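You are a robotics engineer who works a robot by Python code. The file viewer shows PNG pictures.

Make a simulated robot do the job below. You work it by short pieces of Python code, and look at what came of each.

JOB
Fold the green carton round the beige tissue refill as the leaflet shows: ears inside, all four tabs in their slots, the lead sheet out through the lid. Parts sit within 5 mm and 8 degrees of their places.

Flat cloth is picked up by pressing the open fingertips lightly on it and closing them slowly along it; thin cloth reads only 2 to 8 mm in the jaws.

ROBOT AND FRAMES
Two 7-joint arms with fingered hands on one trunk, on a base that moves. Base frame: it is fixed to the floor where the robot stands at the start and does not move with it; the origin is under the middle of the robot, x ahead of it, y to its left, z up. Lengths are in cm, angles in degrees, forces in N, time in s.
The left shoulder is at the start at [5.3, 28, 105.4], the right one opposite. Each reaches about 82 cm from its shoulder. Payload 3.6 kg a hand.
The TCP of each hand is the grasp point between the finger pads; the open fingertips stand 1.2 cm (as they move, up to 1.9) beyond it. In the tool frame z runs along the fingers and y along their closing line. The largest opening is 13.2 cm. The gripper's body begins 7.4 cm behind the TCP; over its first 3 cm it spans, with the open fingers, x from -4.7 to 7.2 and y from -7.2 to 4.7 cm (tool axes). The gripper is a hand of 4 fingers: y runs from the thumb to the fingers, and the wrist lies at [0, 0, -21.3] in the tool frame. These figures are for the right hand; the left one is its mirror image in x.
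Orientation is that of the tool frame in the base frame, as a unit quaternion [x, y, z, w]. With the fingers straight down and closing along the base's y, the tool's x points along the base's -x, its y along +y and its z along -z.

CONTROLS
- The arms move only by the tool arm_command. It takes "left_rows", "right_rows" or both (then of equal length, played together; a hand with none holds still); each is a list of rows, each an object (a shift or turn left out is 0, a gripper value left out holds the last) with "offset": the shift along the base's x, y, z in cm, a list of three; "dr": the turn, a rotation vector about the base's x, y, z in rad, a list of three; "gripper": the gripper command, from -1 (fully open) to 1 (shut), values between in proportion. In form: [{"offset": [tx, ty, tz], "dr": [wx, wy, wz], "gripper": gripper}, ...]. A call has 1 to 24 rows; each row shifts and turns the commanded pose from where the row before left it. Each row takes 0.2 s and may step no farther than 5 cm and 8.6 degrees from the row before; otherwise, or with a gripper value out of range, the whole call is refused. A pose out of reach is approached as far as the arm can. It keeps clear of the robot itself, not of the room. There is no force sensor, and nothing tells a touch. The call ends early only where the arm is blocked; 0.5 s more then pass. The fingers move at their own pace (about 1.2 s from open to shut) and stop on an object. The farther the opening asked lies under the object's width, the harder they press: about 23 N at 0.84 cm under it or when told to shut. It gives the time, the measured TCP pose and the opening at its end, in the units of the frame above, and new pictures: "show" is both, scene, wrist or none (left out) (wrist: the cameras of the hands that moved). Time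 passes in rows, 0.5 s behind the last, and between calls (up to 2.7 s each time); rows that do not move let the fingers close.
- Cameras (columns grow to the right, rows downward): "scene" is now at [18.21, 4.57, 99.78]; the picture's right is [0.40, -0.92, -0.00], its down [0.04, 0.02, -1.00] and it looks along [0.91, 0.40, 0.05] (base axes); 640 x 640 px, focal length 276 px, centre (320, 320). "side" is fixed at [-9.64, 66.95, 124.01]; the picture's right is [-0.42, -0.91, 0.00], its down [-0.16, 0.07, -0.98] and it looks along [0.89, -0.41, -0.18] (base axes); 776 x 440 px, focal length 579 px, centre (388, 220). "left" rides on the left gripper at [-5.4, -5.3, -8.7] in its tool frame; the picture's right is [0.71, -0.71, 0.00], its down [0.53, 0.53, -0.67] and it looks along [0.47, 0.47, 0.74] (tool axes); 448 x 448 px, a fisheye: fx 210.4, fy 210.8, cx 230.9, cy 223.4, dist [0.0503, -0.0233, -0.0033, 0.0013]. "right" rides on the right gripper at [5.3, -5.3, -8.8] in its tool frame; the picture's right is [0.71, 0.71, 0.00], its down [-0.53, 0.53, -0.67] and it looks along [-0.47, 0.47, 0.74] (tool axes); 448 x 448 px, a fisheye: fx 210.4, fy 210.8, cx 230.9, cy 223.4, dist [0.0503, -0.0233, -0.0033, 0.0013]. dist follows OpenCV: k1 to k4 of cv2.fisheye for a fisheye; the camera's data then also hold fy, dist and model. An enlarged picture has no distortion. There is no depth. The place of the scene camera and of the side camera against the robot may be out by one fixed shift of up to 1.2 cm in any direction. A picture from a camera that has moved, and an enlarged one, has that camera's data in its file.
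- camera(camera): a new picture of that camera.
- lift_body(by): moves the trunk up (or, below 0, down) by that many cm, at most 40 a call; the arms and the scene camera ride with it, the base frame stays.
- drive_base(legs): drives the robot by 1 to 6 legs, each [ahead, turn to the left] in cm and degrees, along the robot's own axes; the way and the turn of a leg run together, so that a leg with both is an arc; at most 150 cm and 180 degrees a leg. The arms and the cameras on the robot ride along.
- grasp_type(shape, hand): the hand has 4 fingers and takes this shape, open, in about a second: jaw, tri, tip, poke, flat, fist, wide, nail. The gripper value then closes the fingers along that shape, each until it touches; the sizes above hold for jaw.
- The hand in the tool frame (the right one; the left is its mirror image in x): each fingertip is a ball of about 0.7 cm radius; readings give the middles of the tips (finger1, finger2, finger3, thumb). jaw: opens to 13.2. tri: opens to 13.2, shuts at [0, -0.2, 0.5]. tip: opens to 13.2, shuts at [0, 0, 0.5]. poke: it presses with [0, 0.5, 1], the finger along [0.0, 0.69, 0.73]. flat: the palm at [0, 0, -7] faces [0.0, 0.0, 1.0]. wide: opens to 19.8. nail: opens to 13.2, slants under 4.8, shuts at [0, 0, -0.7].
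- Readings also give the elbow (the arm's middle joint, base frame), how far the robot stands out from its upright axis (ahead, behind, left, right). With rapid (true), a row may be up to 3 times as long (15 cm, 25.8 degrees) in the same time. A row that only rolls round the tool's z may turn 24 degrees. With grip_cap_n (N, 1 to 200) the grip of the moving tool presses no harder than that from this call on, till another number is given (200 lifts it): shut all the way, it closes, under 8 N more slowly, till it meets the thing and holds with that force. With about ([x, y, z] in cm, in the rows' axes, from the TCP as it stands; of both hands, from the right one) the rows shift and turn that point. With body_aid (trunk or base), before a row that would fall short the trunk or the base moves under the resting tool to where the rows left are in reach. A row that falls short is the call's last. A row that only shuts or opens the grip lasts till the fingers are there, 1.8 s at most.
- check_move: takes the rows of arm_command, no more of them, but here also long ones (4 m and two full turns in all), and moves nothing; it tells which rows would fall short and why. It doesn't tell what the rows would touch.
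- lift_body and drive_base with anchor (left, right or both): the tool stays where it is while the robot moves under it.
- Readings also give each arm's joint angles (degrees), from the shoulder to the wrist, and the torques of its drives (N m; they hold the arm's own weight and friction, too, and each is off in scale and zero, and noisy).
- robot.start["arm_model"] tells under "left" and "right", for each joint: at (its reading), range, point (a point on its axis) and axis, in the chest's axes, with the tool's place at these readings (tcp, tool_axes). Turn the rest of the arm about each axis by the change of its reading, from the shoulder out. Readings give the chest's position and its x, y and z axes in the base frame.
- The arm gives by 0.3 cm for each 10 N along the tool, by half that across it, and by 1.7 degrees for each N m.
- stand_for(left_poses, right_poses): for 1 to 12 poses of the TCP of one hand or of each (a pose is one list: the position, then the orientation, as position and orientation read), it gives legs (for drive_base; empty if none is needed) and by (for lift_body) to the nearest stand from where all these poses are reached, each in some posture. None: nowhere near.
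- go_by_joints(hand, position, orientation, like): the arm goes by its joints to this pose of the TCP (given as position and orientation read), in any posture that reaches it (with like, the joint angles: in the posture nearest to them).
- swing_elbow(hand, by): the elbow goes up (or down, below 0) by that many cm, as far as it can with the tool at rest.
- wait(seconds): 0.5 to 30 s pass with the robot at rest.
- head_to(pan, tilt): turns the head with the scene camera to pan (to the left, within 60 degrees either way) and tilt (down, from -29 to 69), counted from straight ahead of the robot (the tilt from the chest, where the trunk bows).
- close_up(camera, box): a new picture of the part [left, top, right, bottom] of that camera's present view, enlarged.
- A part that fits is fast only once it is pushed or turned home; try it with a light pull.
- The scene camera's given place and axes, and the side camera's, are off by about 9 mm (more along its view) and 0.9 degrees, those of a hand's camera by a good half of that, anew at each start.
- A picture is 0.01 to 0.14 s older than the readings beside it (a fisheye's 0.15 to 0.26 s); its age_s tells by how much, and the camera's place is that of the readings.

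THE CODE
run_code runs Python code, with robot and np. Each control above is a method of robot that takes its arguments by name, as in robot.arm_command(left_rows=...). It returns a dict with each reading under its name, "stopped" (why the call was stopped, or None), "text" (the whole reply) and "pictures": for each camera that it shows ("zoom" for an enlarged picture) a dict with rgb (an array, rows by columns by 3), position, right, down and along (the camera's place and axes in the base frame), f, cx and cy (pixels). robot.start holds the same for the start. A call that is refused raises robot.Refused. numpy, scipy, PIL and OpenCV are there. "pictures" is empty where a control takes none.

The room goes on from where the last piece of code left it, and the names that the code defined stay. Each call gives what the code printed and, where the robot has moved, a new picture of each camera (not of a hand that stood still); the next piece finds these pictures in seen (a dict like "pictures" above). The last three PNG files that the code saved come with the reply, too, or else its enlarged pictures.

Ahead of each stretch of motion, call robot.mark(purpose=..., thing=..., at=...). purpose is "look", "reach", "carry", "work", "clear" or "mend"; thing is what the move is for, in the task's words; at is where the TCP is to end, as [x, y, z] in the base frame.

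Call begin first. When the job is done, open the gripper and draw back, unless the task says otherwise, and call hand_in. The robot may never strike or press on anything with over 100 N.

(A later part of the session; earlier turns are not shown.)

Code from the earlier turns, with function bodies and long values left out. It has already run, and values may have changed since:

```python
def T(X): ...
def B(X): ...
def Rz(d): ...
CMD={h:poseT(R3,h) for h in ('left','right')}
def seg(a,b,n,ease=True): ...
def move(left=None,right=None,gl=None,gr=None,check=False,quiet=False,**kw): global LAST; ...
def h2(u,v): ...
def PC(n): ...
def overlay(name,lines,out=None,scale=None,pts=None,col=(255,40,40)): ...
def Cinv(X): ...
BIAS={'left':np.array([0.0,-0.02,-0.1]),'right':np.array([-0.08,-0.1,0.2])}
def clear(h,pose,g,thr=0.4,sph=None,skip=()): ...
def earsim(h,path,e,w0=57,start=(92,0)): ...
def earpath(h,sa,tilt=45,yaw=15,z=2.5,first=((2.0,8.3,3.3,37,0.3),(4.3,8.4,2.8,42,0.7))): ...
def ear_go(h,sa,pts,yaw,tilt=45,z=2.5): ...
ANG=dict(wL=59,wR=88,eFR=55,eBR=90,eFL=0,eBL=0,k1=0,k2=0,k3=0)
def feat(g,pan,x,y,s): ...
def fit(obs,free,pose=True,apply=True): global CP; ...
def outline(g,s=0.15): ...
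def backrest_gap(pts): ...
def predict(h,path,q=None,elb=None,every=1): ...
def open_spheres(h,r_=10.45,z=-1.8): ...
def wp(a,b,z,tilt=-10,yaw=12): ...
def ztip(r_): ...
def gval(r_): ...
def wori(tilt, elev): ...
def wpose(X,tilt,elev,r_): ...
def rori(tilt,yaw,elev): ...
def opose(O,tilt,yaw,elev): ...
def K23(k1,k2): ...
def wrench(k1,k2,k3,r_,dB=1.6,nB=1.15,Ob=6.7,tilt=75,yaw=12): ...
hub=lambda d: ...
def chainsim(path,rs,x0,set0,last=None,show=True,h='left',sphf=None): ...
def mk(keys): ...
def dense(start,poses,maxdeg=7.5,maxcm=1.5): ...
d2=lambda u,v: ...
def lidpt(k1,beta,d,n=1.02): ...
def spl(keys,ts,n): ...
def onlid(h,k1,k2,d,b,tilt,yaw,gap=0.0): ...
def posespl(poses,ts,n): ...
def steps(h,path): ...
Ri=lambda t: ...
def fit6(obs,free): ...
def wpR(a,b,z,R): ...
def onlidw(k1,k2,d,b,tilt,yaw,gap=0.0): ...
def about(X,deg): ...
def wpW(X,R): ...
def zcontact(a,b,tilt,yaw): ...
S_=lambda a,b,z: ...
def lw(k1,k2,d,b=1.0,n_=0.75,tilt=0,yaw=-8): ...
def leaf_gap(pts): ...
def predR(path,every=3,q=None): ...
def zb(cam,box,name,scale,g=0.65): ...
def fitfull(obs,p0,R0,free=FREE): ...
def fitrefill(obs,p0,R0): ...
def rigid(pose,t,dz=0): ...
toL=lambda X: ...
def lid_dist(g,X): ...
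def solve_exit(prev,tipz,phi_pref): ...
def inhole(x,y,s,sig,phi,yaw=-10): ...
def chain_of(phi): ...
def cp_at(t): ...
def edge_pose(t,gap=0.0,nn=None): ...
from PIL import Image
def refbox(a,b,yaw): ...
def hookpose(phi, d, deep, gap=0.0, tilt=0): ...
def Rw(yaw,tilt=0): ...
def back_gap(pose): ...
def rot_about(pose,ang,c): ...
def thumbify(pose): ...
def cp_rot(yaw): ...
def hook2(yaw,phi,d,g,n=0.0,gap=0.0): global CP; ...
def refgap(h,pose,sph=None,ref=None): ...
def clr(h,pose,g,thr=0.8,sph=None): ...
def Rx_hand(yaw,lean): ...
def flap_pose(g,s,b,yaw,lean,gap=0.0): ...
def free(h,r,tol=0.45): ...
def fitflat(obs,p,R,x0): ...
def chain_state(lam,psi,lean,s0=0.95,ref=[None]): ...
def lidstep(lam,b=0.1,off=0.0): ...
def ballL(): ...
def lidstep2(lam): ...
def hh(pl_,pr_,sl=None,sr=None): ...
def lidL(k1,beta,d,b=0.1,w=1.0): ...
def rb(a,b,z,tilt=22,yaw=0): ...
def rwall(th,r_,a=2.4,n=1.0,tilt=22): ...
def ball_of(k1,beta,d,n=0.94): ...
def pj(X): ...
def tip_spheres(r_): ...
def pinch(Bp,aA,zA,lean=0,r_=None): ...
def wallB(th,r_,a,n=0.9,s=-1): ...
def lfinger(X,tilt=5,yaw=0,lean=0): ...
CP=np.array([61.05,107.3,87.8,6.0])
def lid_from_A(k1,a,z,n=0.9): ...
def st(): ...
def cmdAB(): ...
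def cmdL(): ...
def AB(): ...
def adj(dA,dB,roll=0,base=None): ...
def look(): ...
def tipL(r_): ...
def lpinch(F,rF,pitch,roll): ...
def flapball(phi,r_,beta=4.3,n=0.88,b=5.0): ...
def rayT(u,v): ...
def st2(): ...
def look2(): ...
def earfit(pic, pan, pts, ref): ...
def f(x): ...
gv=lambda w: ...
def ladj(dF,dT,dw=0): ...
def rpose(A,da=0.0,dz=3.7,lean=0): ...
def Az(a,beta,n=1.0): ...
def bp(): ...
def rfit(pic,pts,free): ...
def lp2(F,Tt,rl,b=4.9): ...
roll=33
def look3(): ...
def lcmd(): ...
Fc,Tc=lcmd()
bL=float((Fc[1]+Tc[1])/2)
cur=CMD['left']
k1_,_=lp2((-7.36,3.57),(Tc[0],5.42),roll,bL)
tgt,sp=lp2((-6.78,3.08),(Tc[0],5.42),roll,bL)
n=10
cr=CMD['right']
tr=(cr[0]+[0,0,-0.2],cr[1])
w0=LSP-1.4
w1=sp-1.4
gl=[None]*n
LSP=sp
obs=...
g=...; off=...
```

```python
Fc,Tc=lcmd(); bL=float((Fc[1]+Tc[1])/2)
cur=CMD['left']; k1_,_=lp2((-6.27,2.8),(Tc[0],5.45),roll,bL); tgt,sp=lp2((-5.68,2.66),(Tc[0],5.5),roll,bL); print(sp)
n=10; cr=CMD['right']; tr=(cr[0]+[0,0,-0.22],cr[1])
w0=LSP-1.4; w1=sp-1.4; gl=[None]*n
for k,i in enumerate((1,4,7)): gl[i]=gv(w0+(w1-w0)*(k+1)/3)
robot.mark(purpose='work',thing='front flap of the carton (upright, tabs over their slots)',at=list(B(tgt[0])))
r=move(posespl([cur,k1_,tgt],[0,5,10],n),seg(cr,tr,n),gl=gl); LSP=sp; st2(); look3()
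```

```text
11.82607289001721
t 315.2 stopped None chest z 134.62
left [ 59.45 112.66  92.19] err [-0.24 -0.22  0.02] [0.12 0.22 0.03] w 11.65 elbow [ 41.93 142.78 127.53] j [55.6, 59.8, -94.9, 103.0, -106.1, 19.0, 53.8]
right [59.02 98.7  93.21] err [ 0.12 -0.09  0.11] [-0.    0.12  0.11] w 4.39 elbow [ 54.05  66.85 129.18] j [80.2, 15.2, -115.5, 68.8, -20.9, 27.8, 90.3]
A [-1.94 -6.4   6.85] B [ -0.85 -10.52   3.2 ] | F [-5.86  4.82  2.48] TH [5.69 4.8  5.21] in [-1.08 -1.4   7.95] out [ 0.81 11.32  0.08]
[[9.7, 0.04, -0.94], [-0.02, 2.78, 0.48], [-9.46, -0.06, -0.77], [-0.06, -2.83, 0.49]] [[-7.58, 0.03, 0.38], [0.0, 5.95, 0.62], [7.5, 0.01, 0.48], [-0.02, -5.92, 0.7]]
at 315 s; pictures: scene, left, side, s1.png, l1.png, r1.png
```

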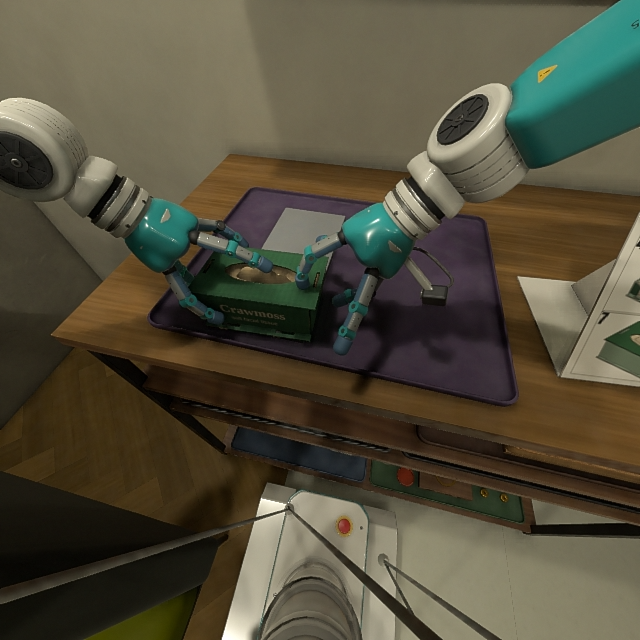

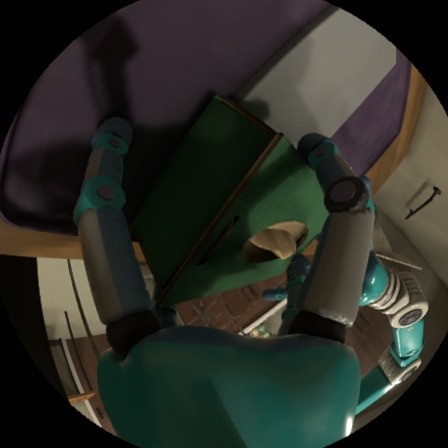

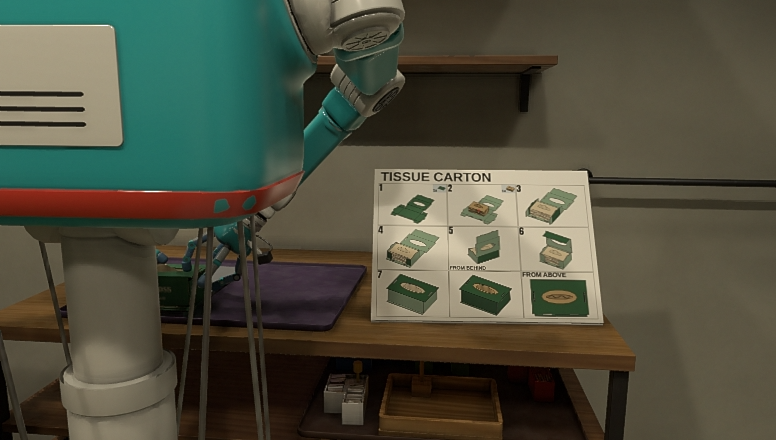

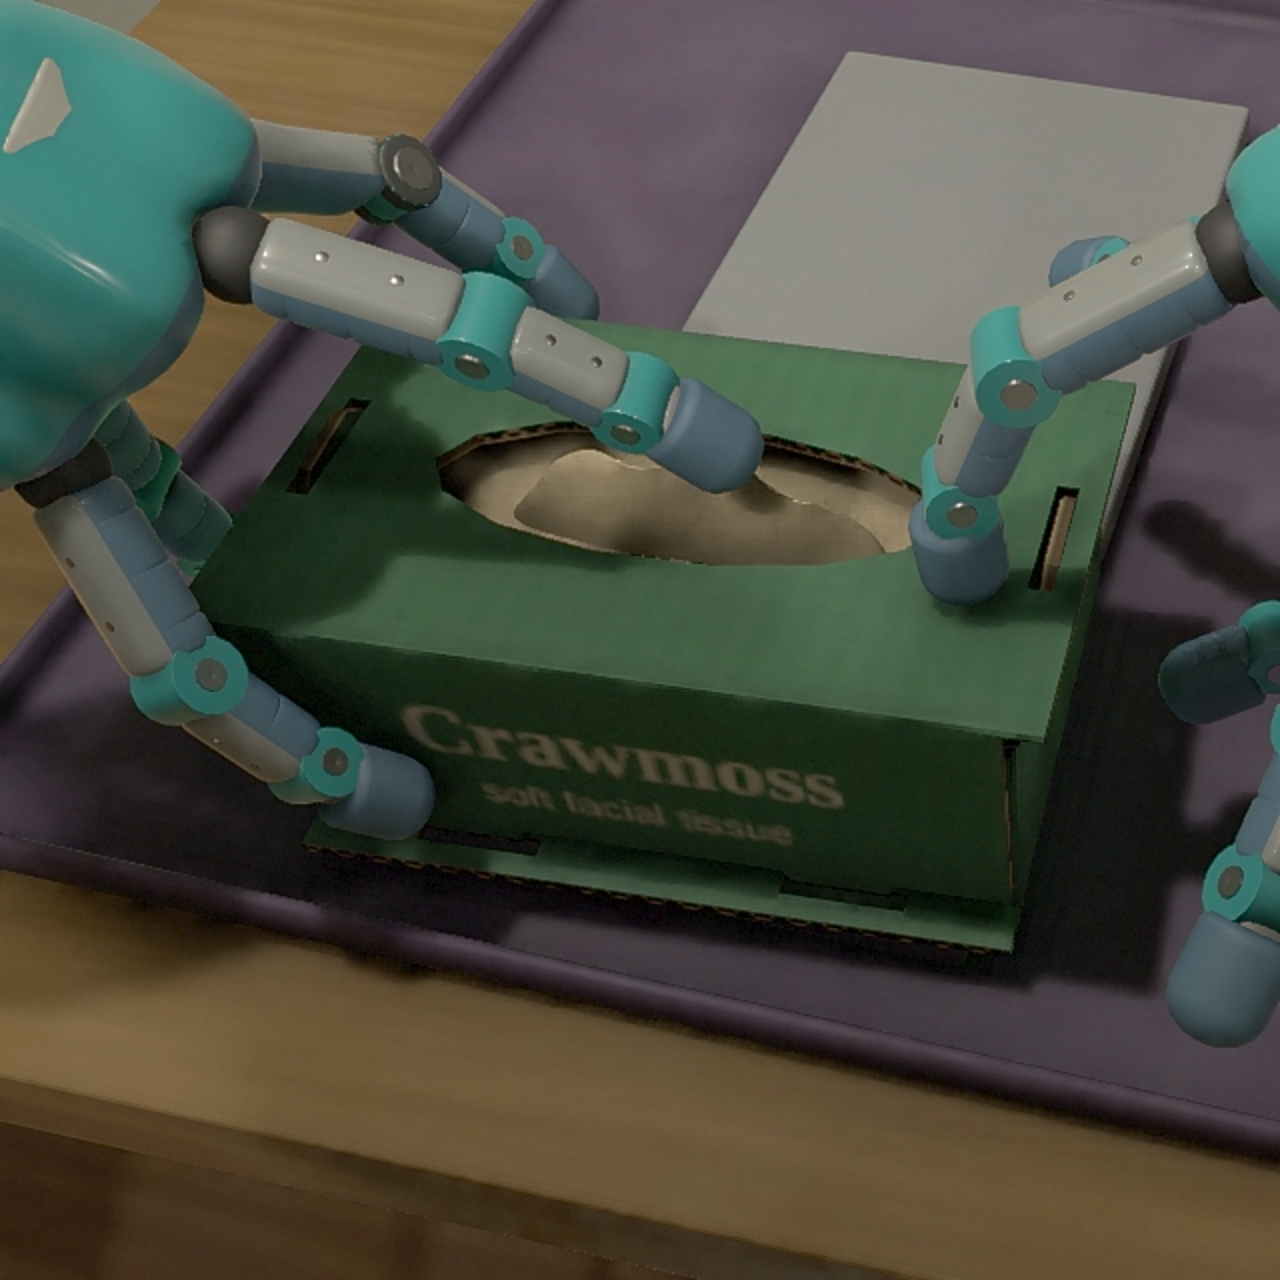

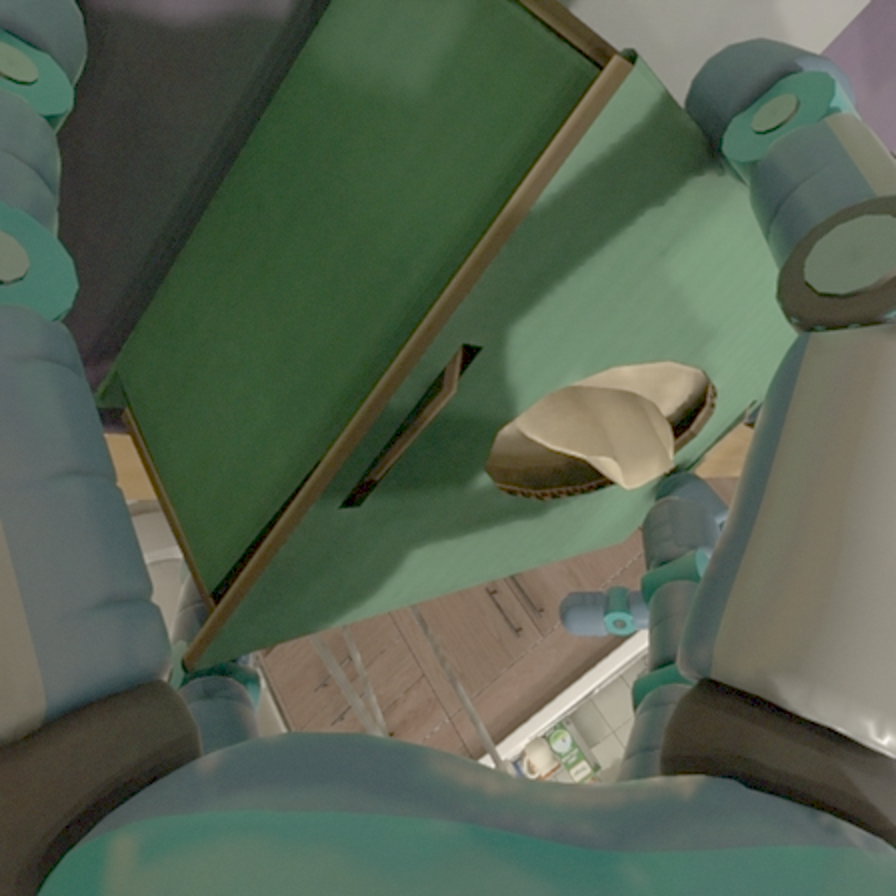

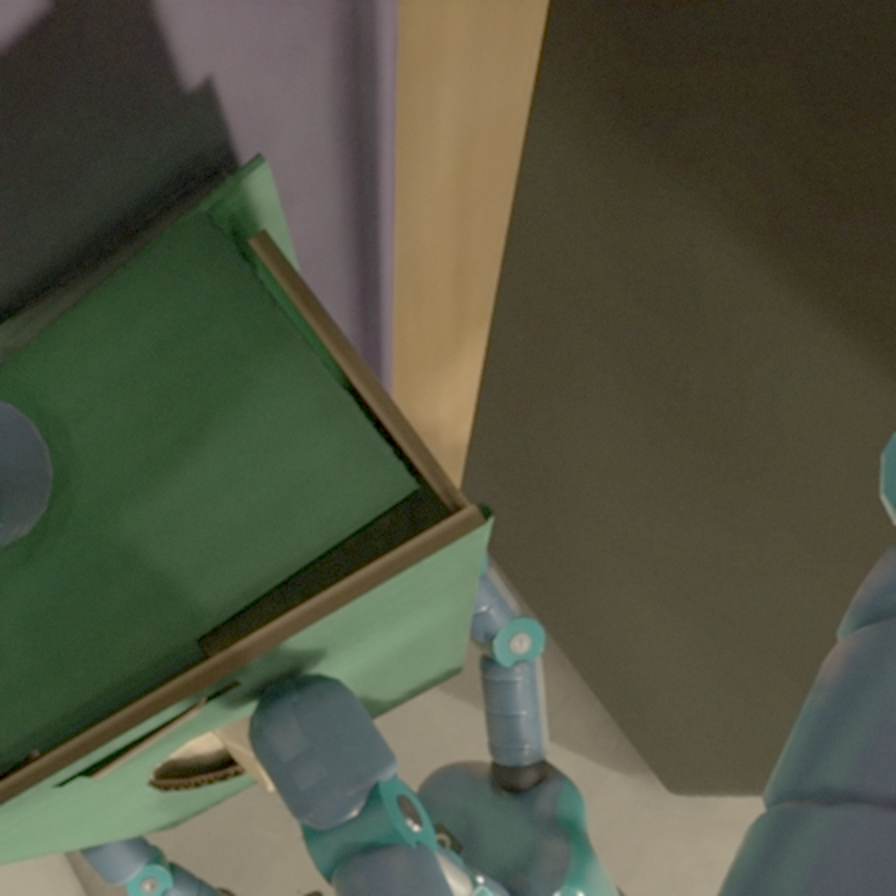

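```python
ANG.update(k2=86,k3=92,eFR=88,eFL=88)
zb('scene',[205,305,325,365],'s4',2,0.45)
obs=[('s1','lid',10.47,-8.42,-0.15,1043,737),('s1','lid',-0.05,-8.42,-0.15,1136,383),
('s1','flap',5.39,-7.62,-0.15,1008,903),
('s1','base',-5.91,-7.72,-0.15,1013,953),('s1','base',-5.91,7.72,0,304,842),('s1','lid',6.76,7.84,-0.15,287,491),('s1','lid',3.75,7.84,-0.15,352,400),('s1','lid',6.76,-7.84,-0.15,1052,591),('s1','lid',3.75,-7.84,-0.15,1079,489),
('s1','base',-5.4,-5.36,0,903,912),('s1','base',-5.4,-2.67,0,779,894),('s1','base',-5.4,2.67,0,536,855)]
fit(obs,['k1','k2','k3']); bp()
g,off=rfit('r1',[('wR',-4.86,5.38,-0.15,419,488),('wR',-1.43,5.38,-0.15,197,641),('base',-5.91,-7.72,-0.15,261,153),('lid',10.47,-8.42,-0.15,490,520),('lid',10.47,8.42,-0.15,461,671),('lid',6.76,-7.84,-0.15,236,682),('lid',3.75,-7.84,-0.15,54,785),('flap',5.39,-7.62,-0.15,264,230)],['k1','k2','k3'])
print('tab tip',feat(ANG,'flap',5.73,-4,0).round(2),feat(g,'flap',5.73,-4,0).round(2))
overlay('s4',outline(ANG,-0.15),out='a',scale=2)
zb('right',[225,115,285,175],'r2',2,0.45)
```

```text
pose [ 59.92 107.55  87.8    2.86] {'k1': 89.5, 'k2': 86.5, 'k3': 93.8} res [2.9 1.  0.8 1.7 1.  1.6 1.8 0.5 1.6 0.4 0.9 0.7]
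beta 4.0 phi 89.8
off [-0.04 -0.16  0.19] {'k1': np.float64(90.2), 'k2': np.float64(85.8), 'k3': np.float64(94.4)} beta 4.0 phi 90.4 [1.9 0.9 3.  2.2 1.9 2.7 3.5 0.3]
tab tip [-5.14 -4.    0.38] [-5.15 -4.    0.37]
at 315 s; pictures: s4.png, a.png, r2.png
```

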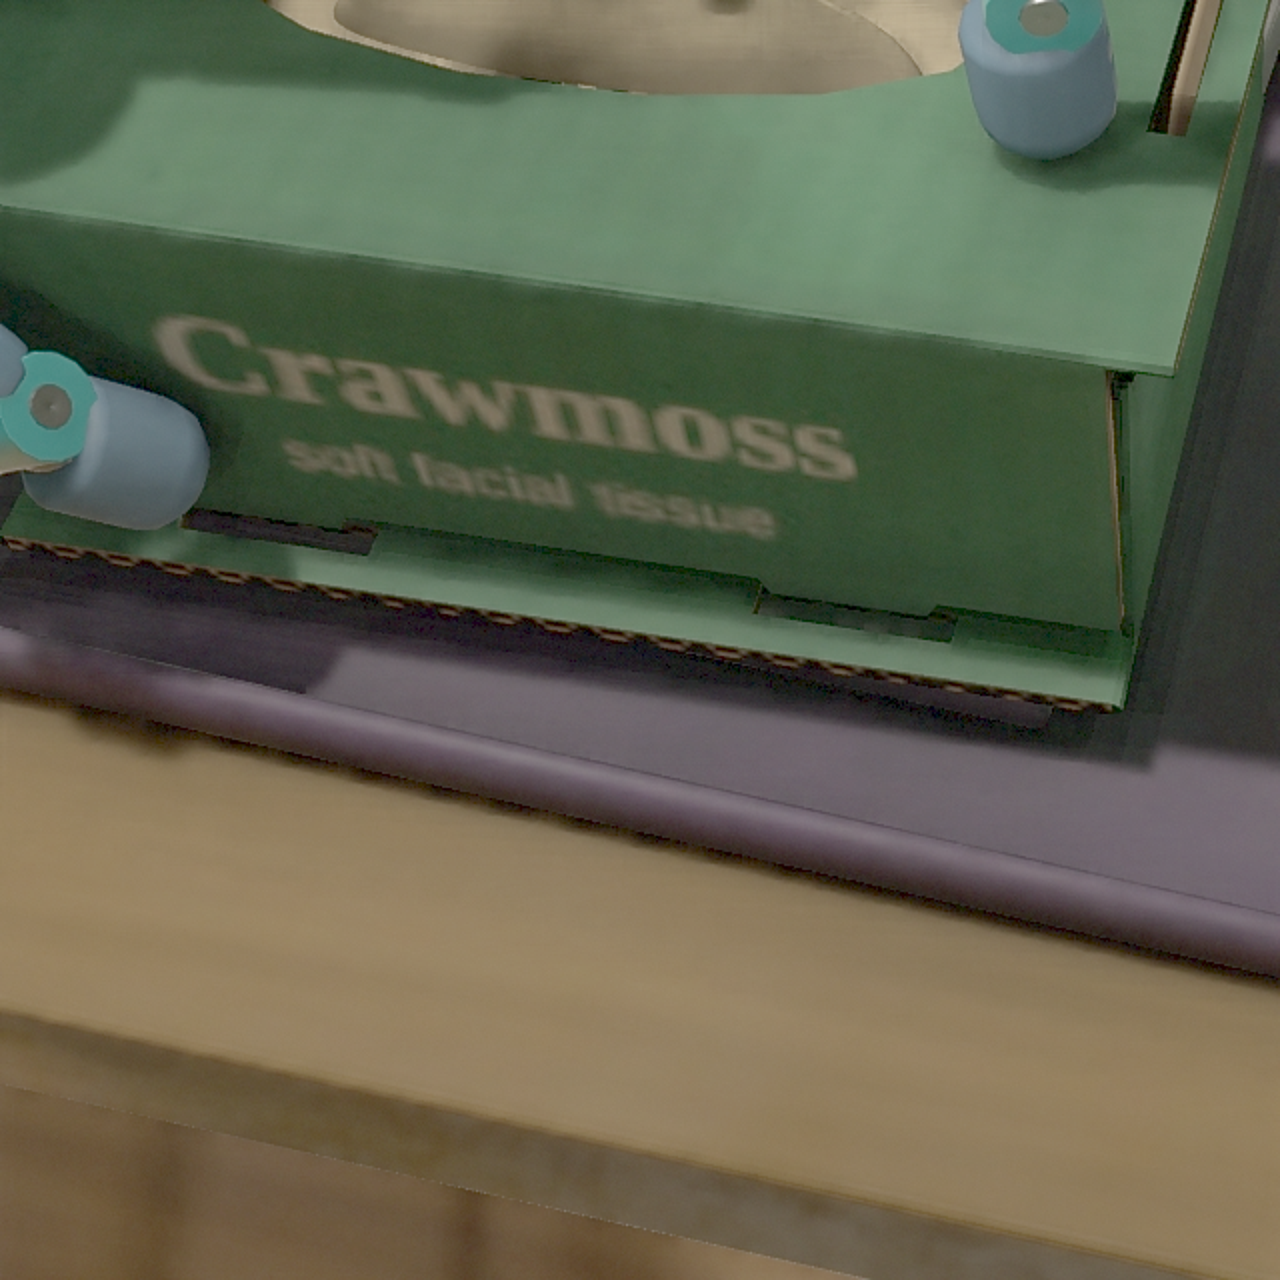

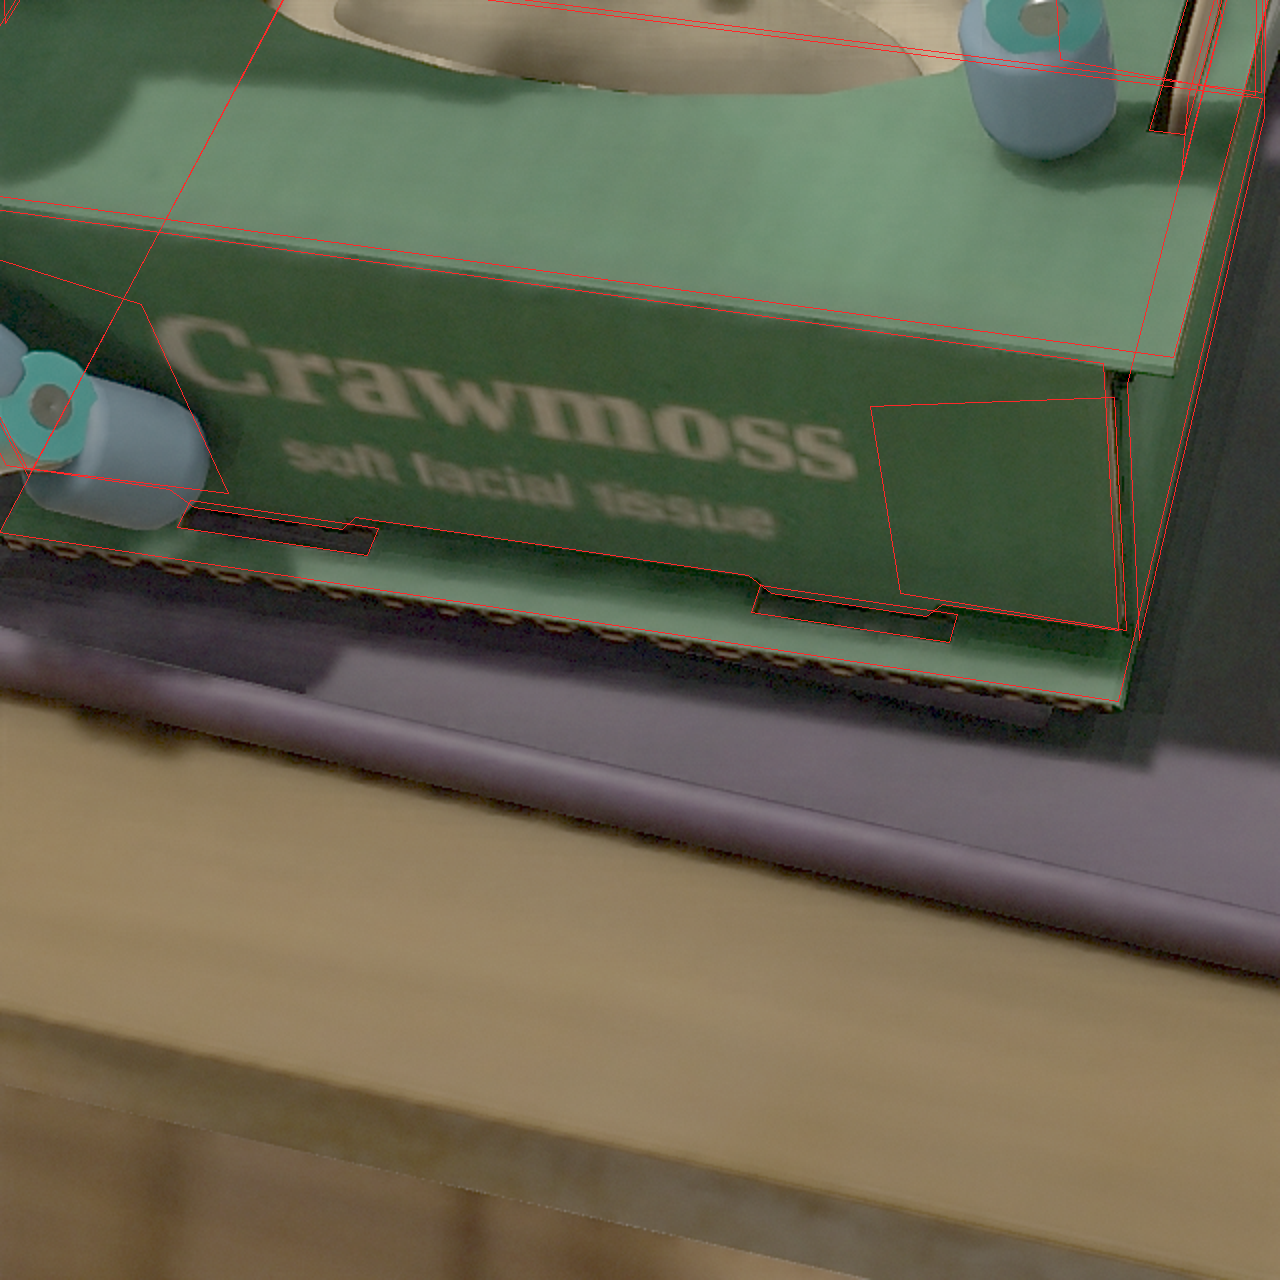

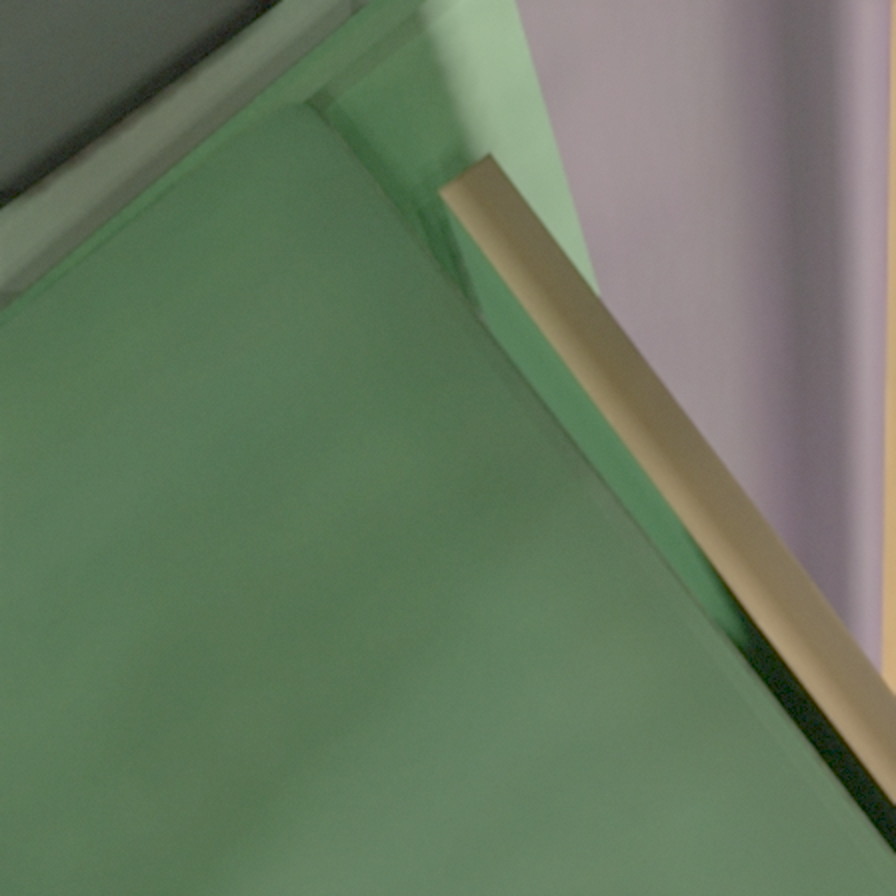

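```python
pc=PC('s1')
def hit(u,v,z,cp):
    u,v=h2(u,v); d=pc['along']+pc['right']*(u-pc['cx'])/pc['f']+pc['down']*(v-pc['cy'])/pc['f']
    o=T(pc['position']); d=T(pc['position']+d)-o; X=o+d*((cp[2]+z-o[2])/d[2]); return (Rz(-cp[3])@(X-np.array(cp[:3]))).round(2)
c1=[60.62,107.14,87.8,4.46]
print('earlier sheet ends',hit(524,527,4.77,c1),hit(900,560,4.77,c1),'refill corners',hit(308,665,4.77,c1),hit(1008,741,4.77,c1),hit(1076,435,4.77,c1))
print('now left end',hit(514,516,4.77,CP))
c2=[60.04,107.34,87.8,1.67]
print('peak before',hit(582,468,6.8,c2),'now',hit(585,450,6.8,CP))
zb('scene',[215,250,305,300],'s4',2,0.6); zb('left',[225,200,315,290],'l2',2,0.5)
```

```text
earlier sheet ends [-1.03  4.03  4.77] [-0.82 -3.93  4.77] refill corners [-5.34  6.97  4.77] [-5.21 -6.94  4.77] [ 3.47 -6.93  4.77]
now left end [-0.18  3.88  4.77]
peak before [-0.73  1.99  6.8 ] now [-0.06  1.91  6.8 ]
at 315 s; pictures: s4.png, l2.png
```

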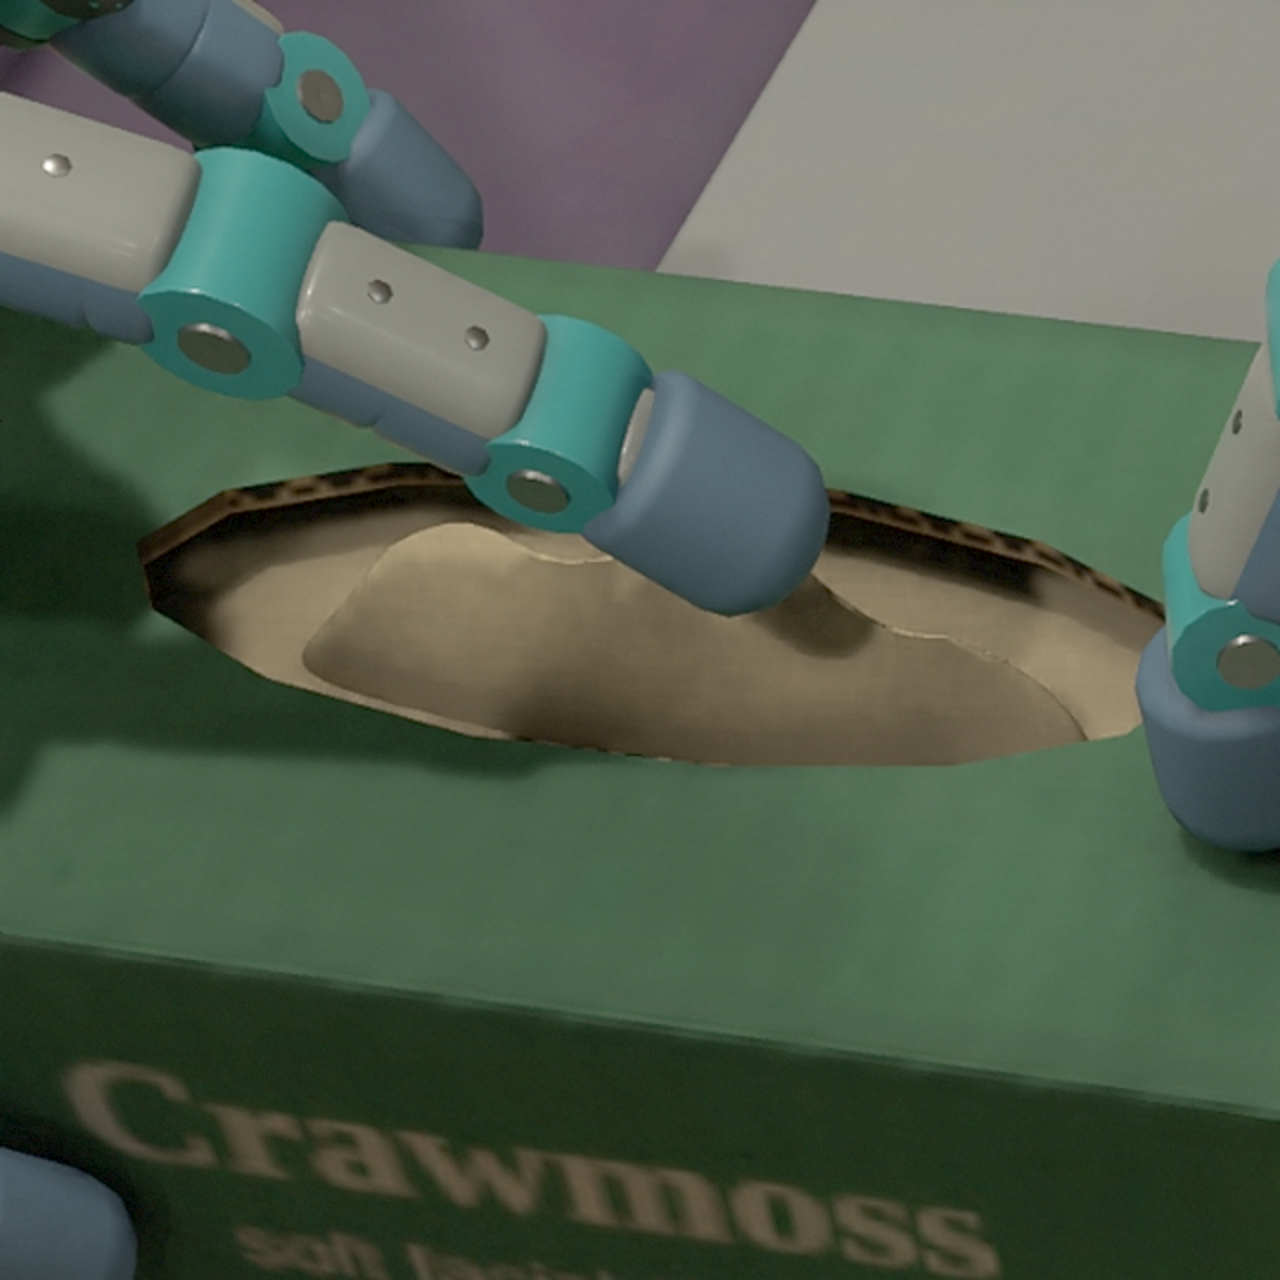

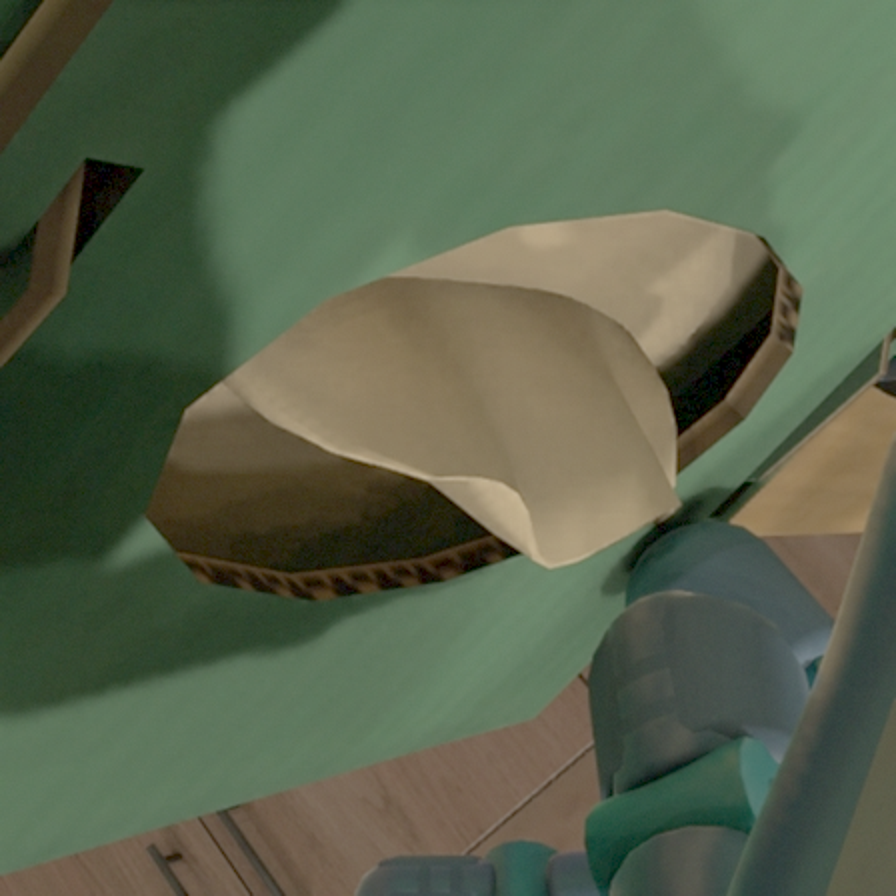

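```python
Fc,Tc=lcmd(); bL=float((Fc[1]+Tc[1])/2); print(Fc,Tc)
cur=CMD['left']; tgt,sp=lp2((Fc[0]+0.0,Fc[2]-0.5),(Tc[0],Tc[2]-0.3),roll,bL); print(sp,LSP)
n=6; cr=CMD['right']; tr=(cr[0]+[0,0,-0.5],cr[1])
robot.mark(purpose='work',thing='lid of the carton (press home, front tabs into the base slots)',at=list(B(tr[0])))
r=move(seg(cur,tgt,n),seg(cr,tr,n)); st2(); look3(); zb('scene',[205,285,325,365],'s4',2,0.45); Image.open('l1.png').save('l1.png'); Image.open('r1.png').save('r1.png')
```

```text
[-5.69  4.86  2.66] [5.79 4.87 5.5 ]
11.875689453669628 11.82607289001721
t 316.5 stopped None chest z 134.63
left [ 59.58 112.71  91.94] err [-0.11 -0.17  0.17] [-0.07 -0.06 -0.02] w 11.61 elbow [ 41.36 142.71 127.04] j [54.2, 59.7, -93.9, 103.0, -109.7, 18.6, 55.6]
right [59.01 98.8  92.8 ] err [0.11 0.01 0.2 ] [-0.02  0.16  0.  ] w 4.44 elbow [ 54.06  66.48 128.75] j [79.5, 14.9, -115.4, 68.1, -20.9, 27.9, 89.9]
A [-2.03 -6.2   6.56] B [ -0.85 -10.45   2.79] | F [-5.7   4.83  2.11] TH [5.82 4.79 5.13] in [-1.04 -1.37  7.7 ] out [ 1.03 11.32 -0.17]
[[9.7, 0.04, -0.94], [0.04, 2.97, 0.49], [-9.46, -0.06, -0.77], [-0.06, -2.83, 0.49]] [[-7.58, 0.03, 0.38], [0.0, 5.95, 0.62], [7.5, 0.01, 0.48], [0.01, -5.96, 0.68]]
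at 317 s; pictures: scene, right, left, side, s4.png, l1.png, r1.png
```

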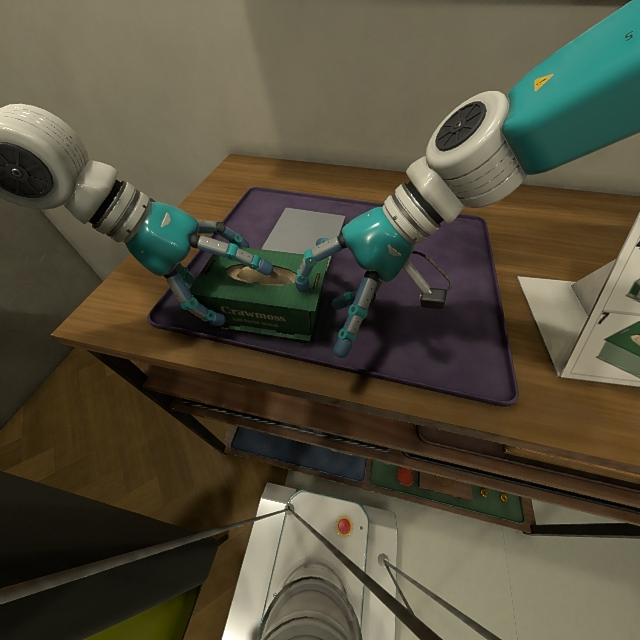

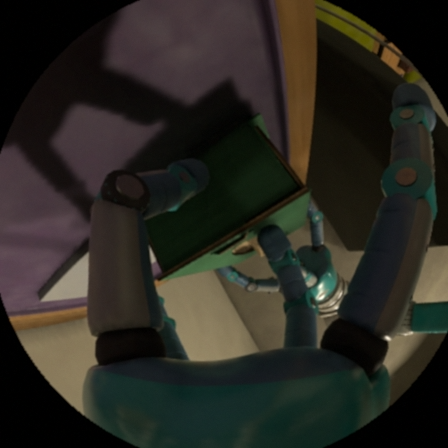

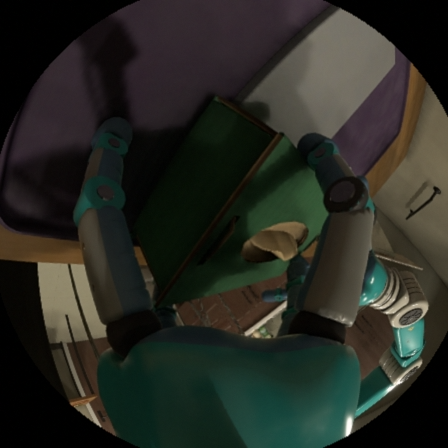

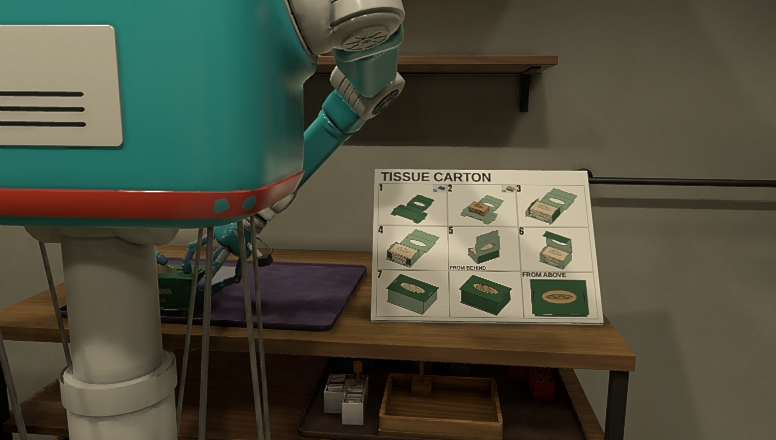

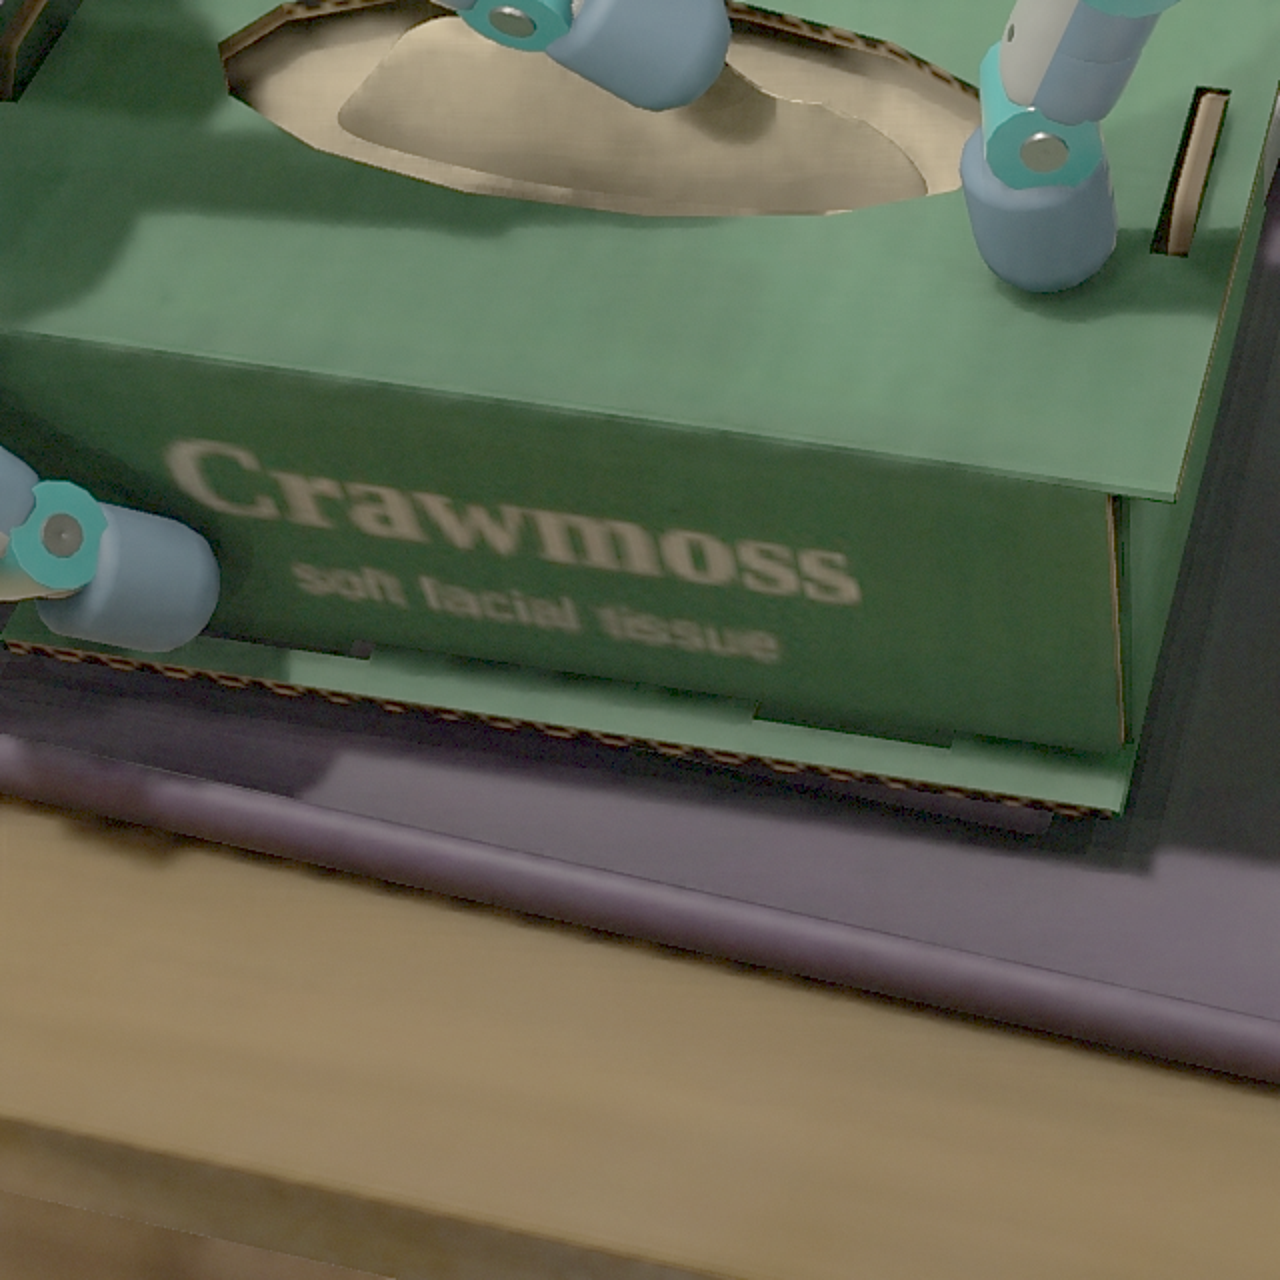

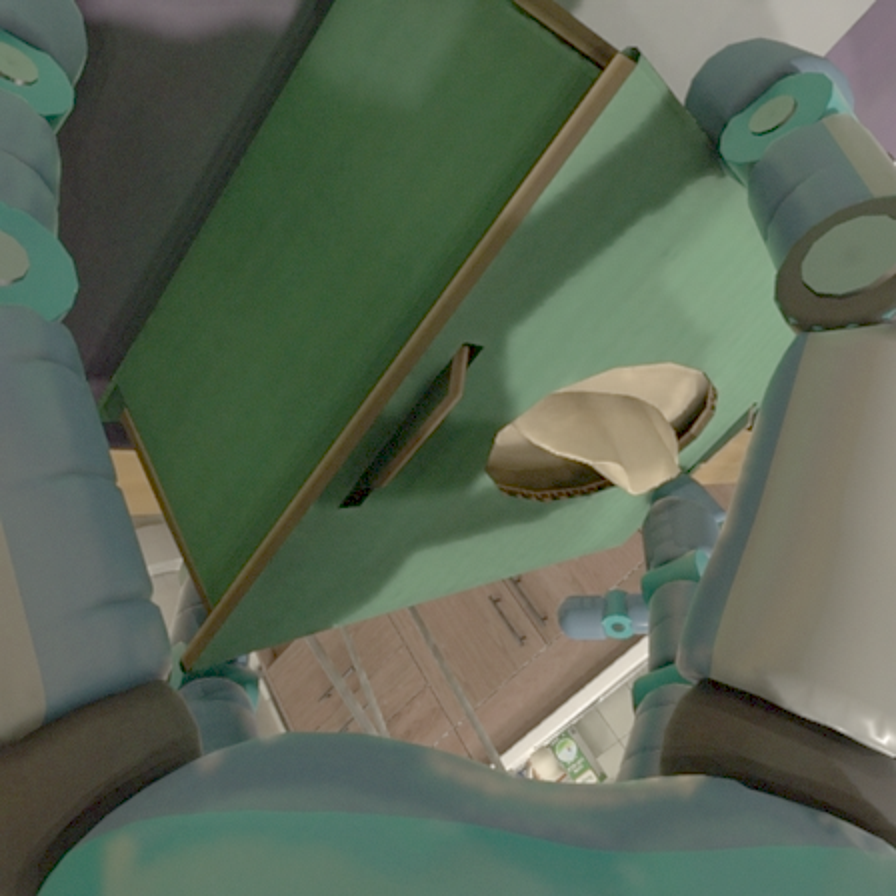

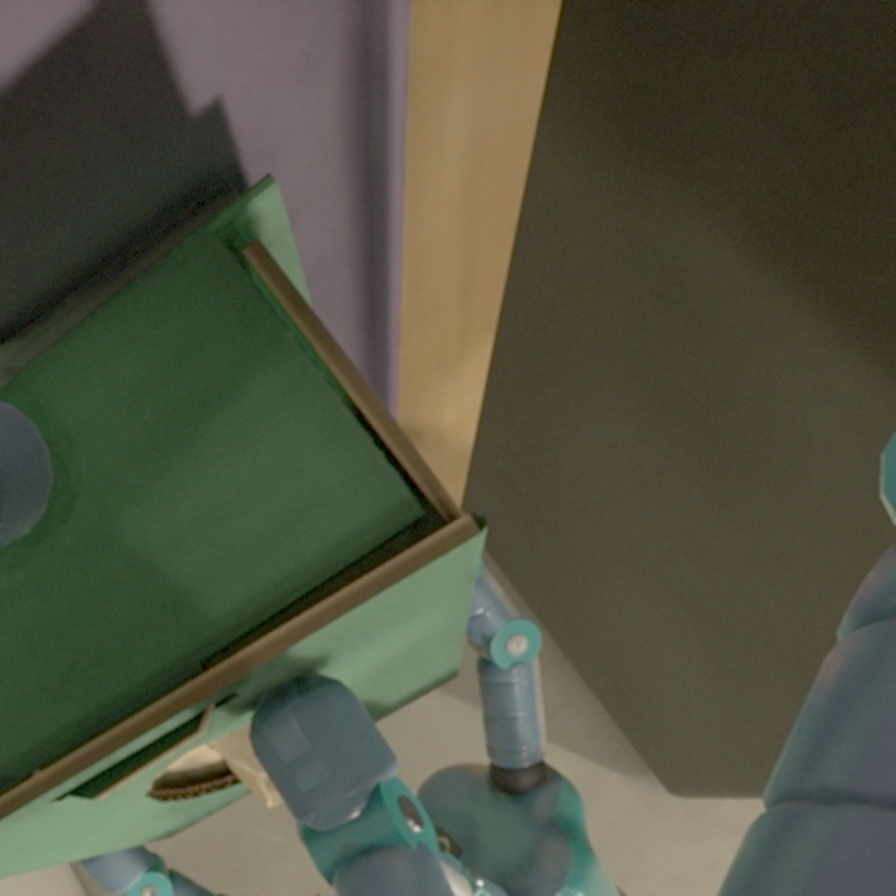

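```python
ANG.update(k2=88,k3=92)
g,off=rfit('r1',[('wR',-4.86,5.38,-0.15,426,510),('wR',-1.43,5.38,-0.15,202,665),('base',-5.91,-7.72,-0.15,272,173),('lid',10.47,-8.42,-0.15,484,528),('lid',10.47,8.42,-0.15,458,677),('lid',6.76,-7.84,-0.15,234,693),('lid',3.75,-7.84,-0.15,52,799),('flap',5.39,-7.62,-0.15,259,241)],['k1','k2','k3'])
print('tab tip',feat(g,'flap',5.73,-4,0).round(2))
zb('scene',[215,322,305,362],'s4',2,0.45); zb('right',[225,115,285,175],'r2',2,0.45)
```

```text
off [ 0.06 -0.04 -0.01] {'k1': np.float64(89.7), 'k2': np.float64(87.7), 'k3': np.float64(93.3)} beta 2.6 phi 90.7 [2.2 2.4 1.2 2.2 1.6 2.  1.5 1.2]
tab tip [-5.1  -4.    0.11]
at 317 s; pictures: s4.png, r2.png
```

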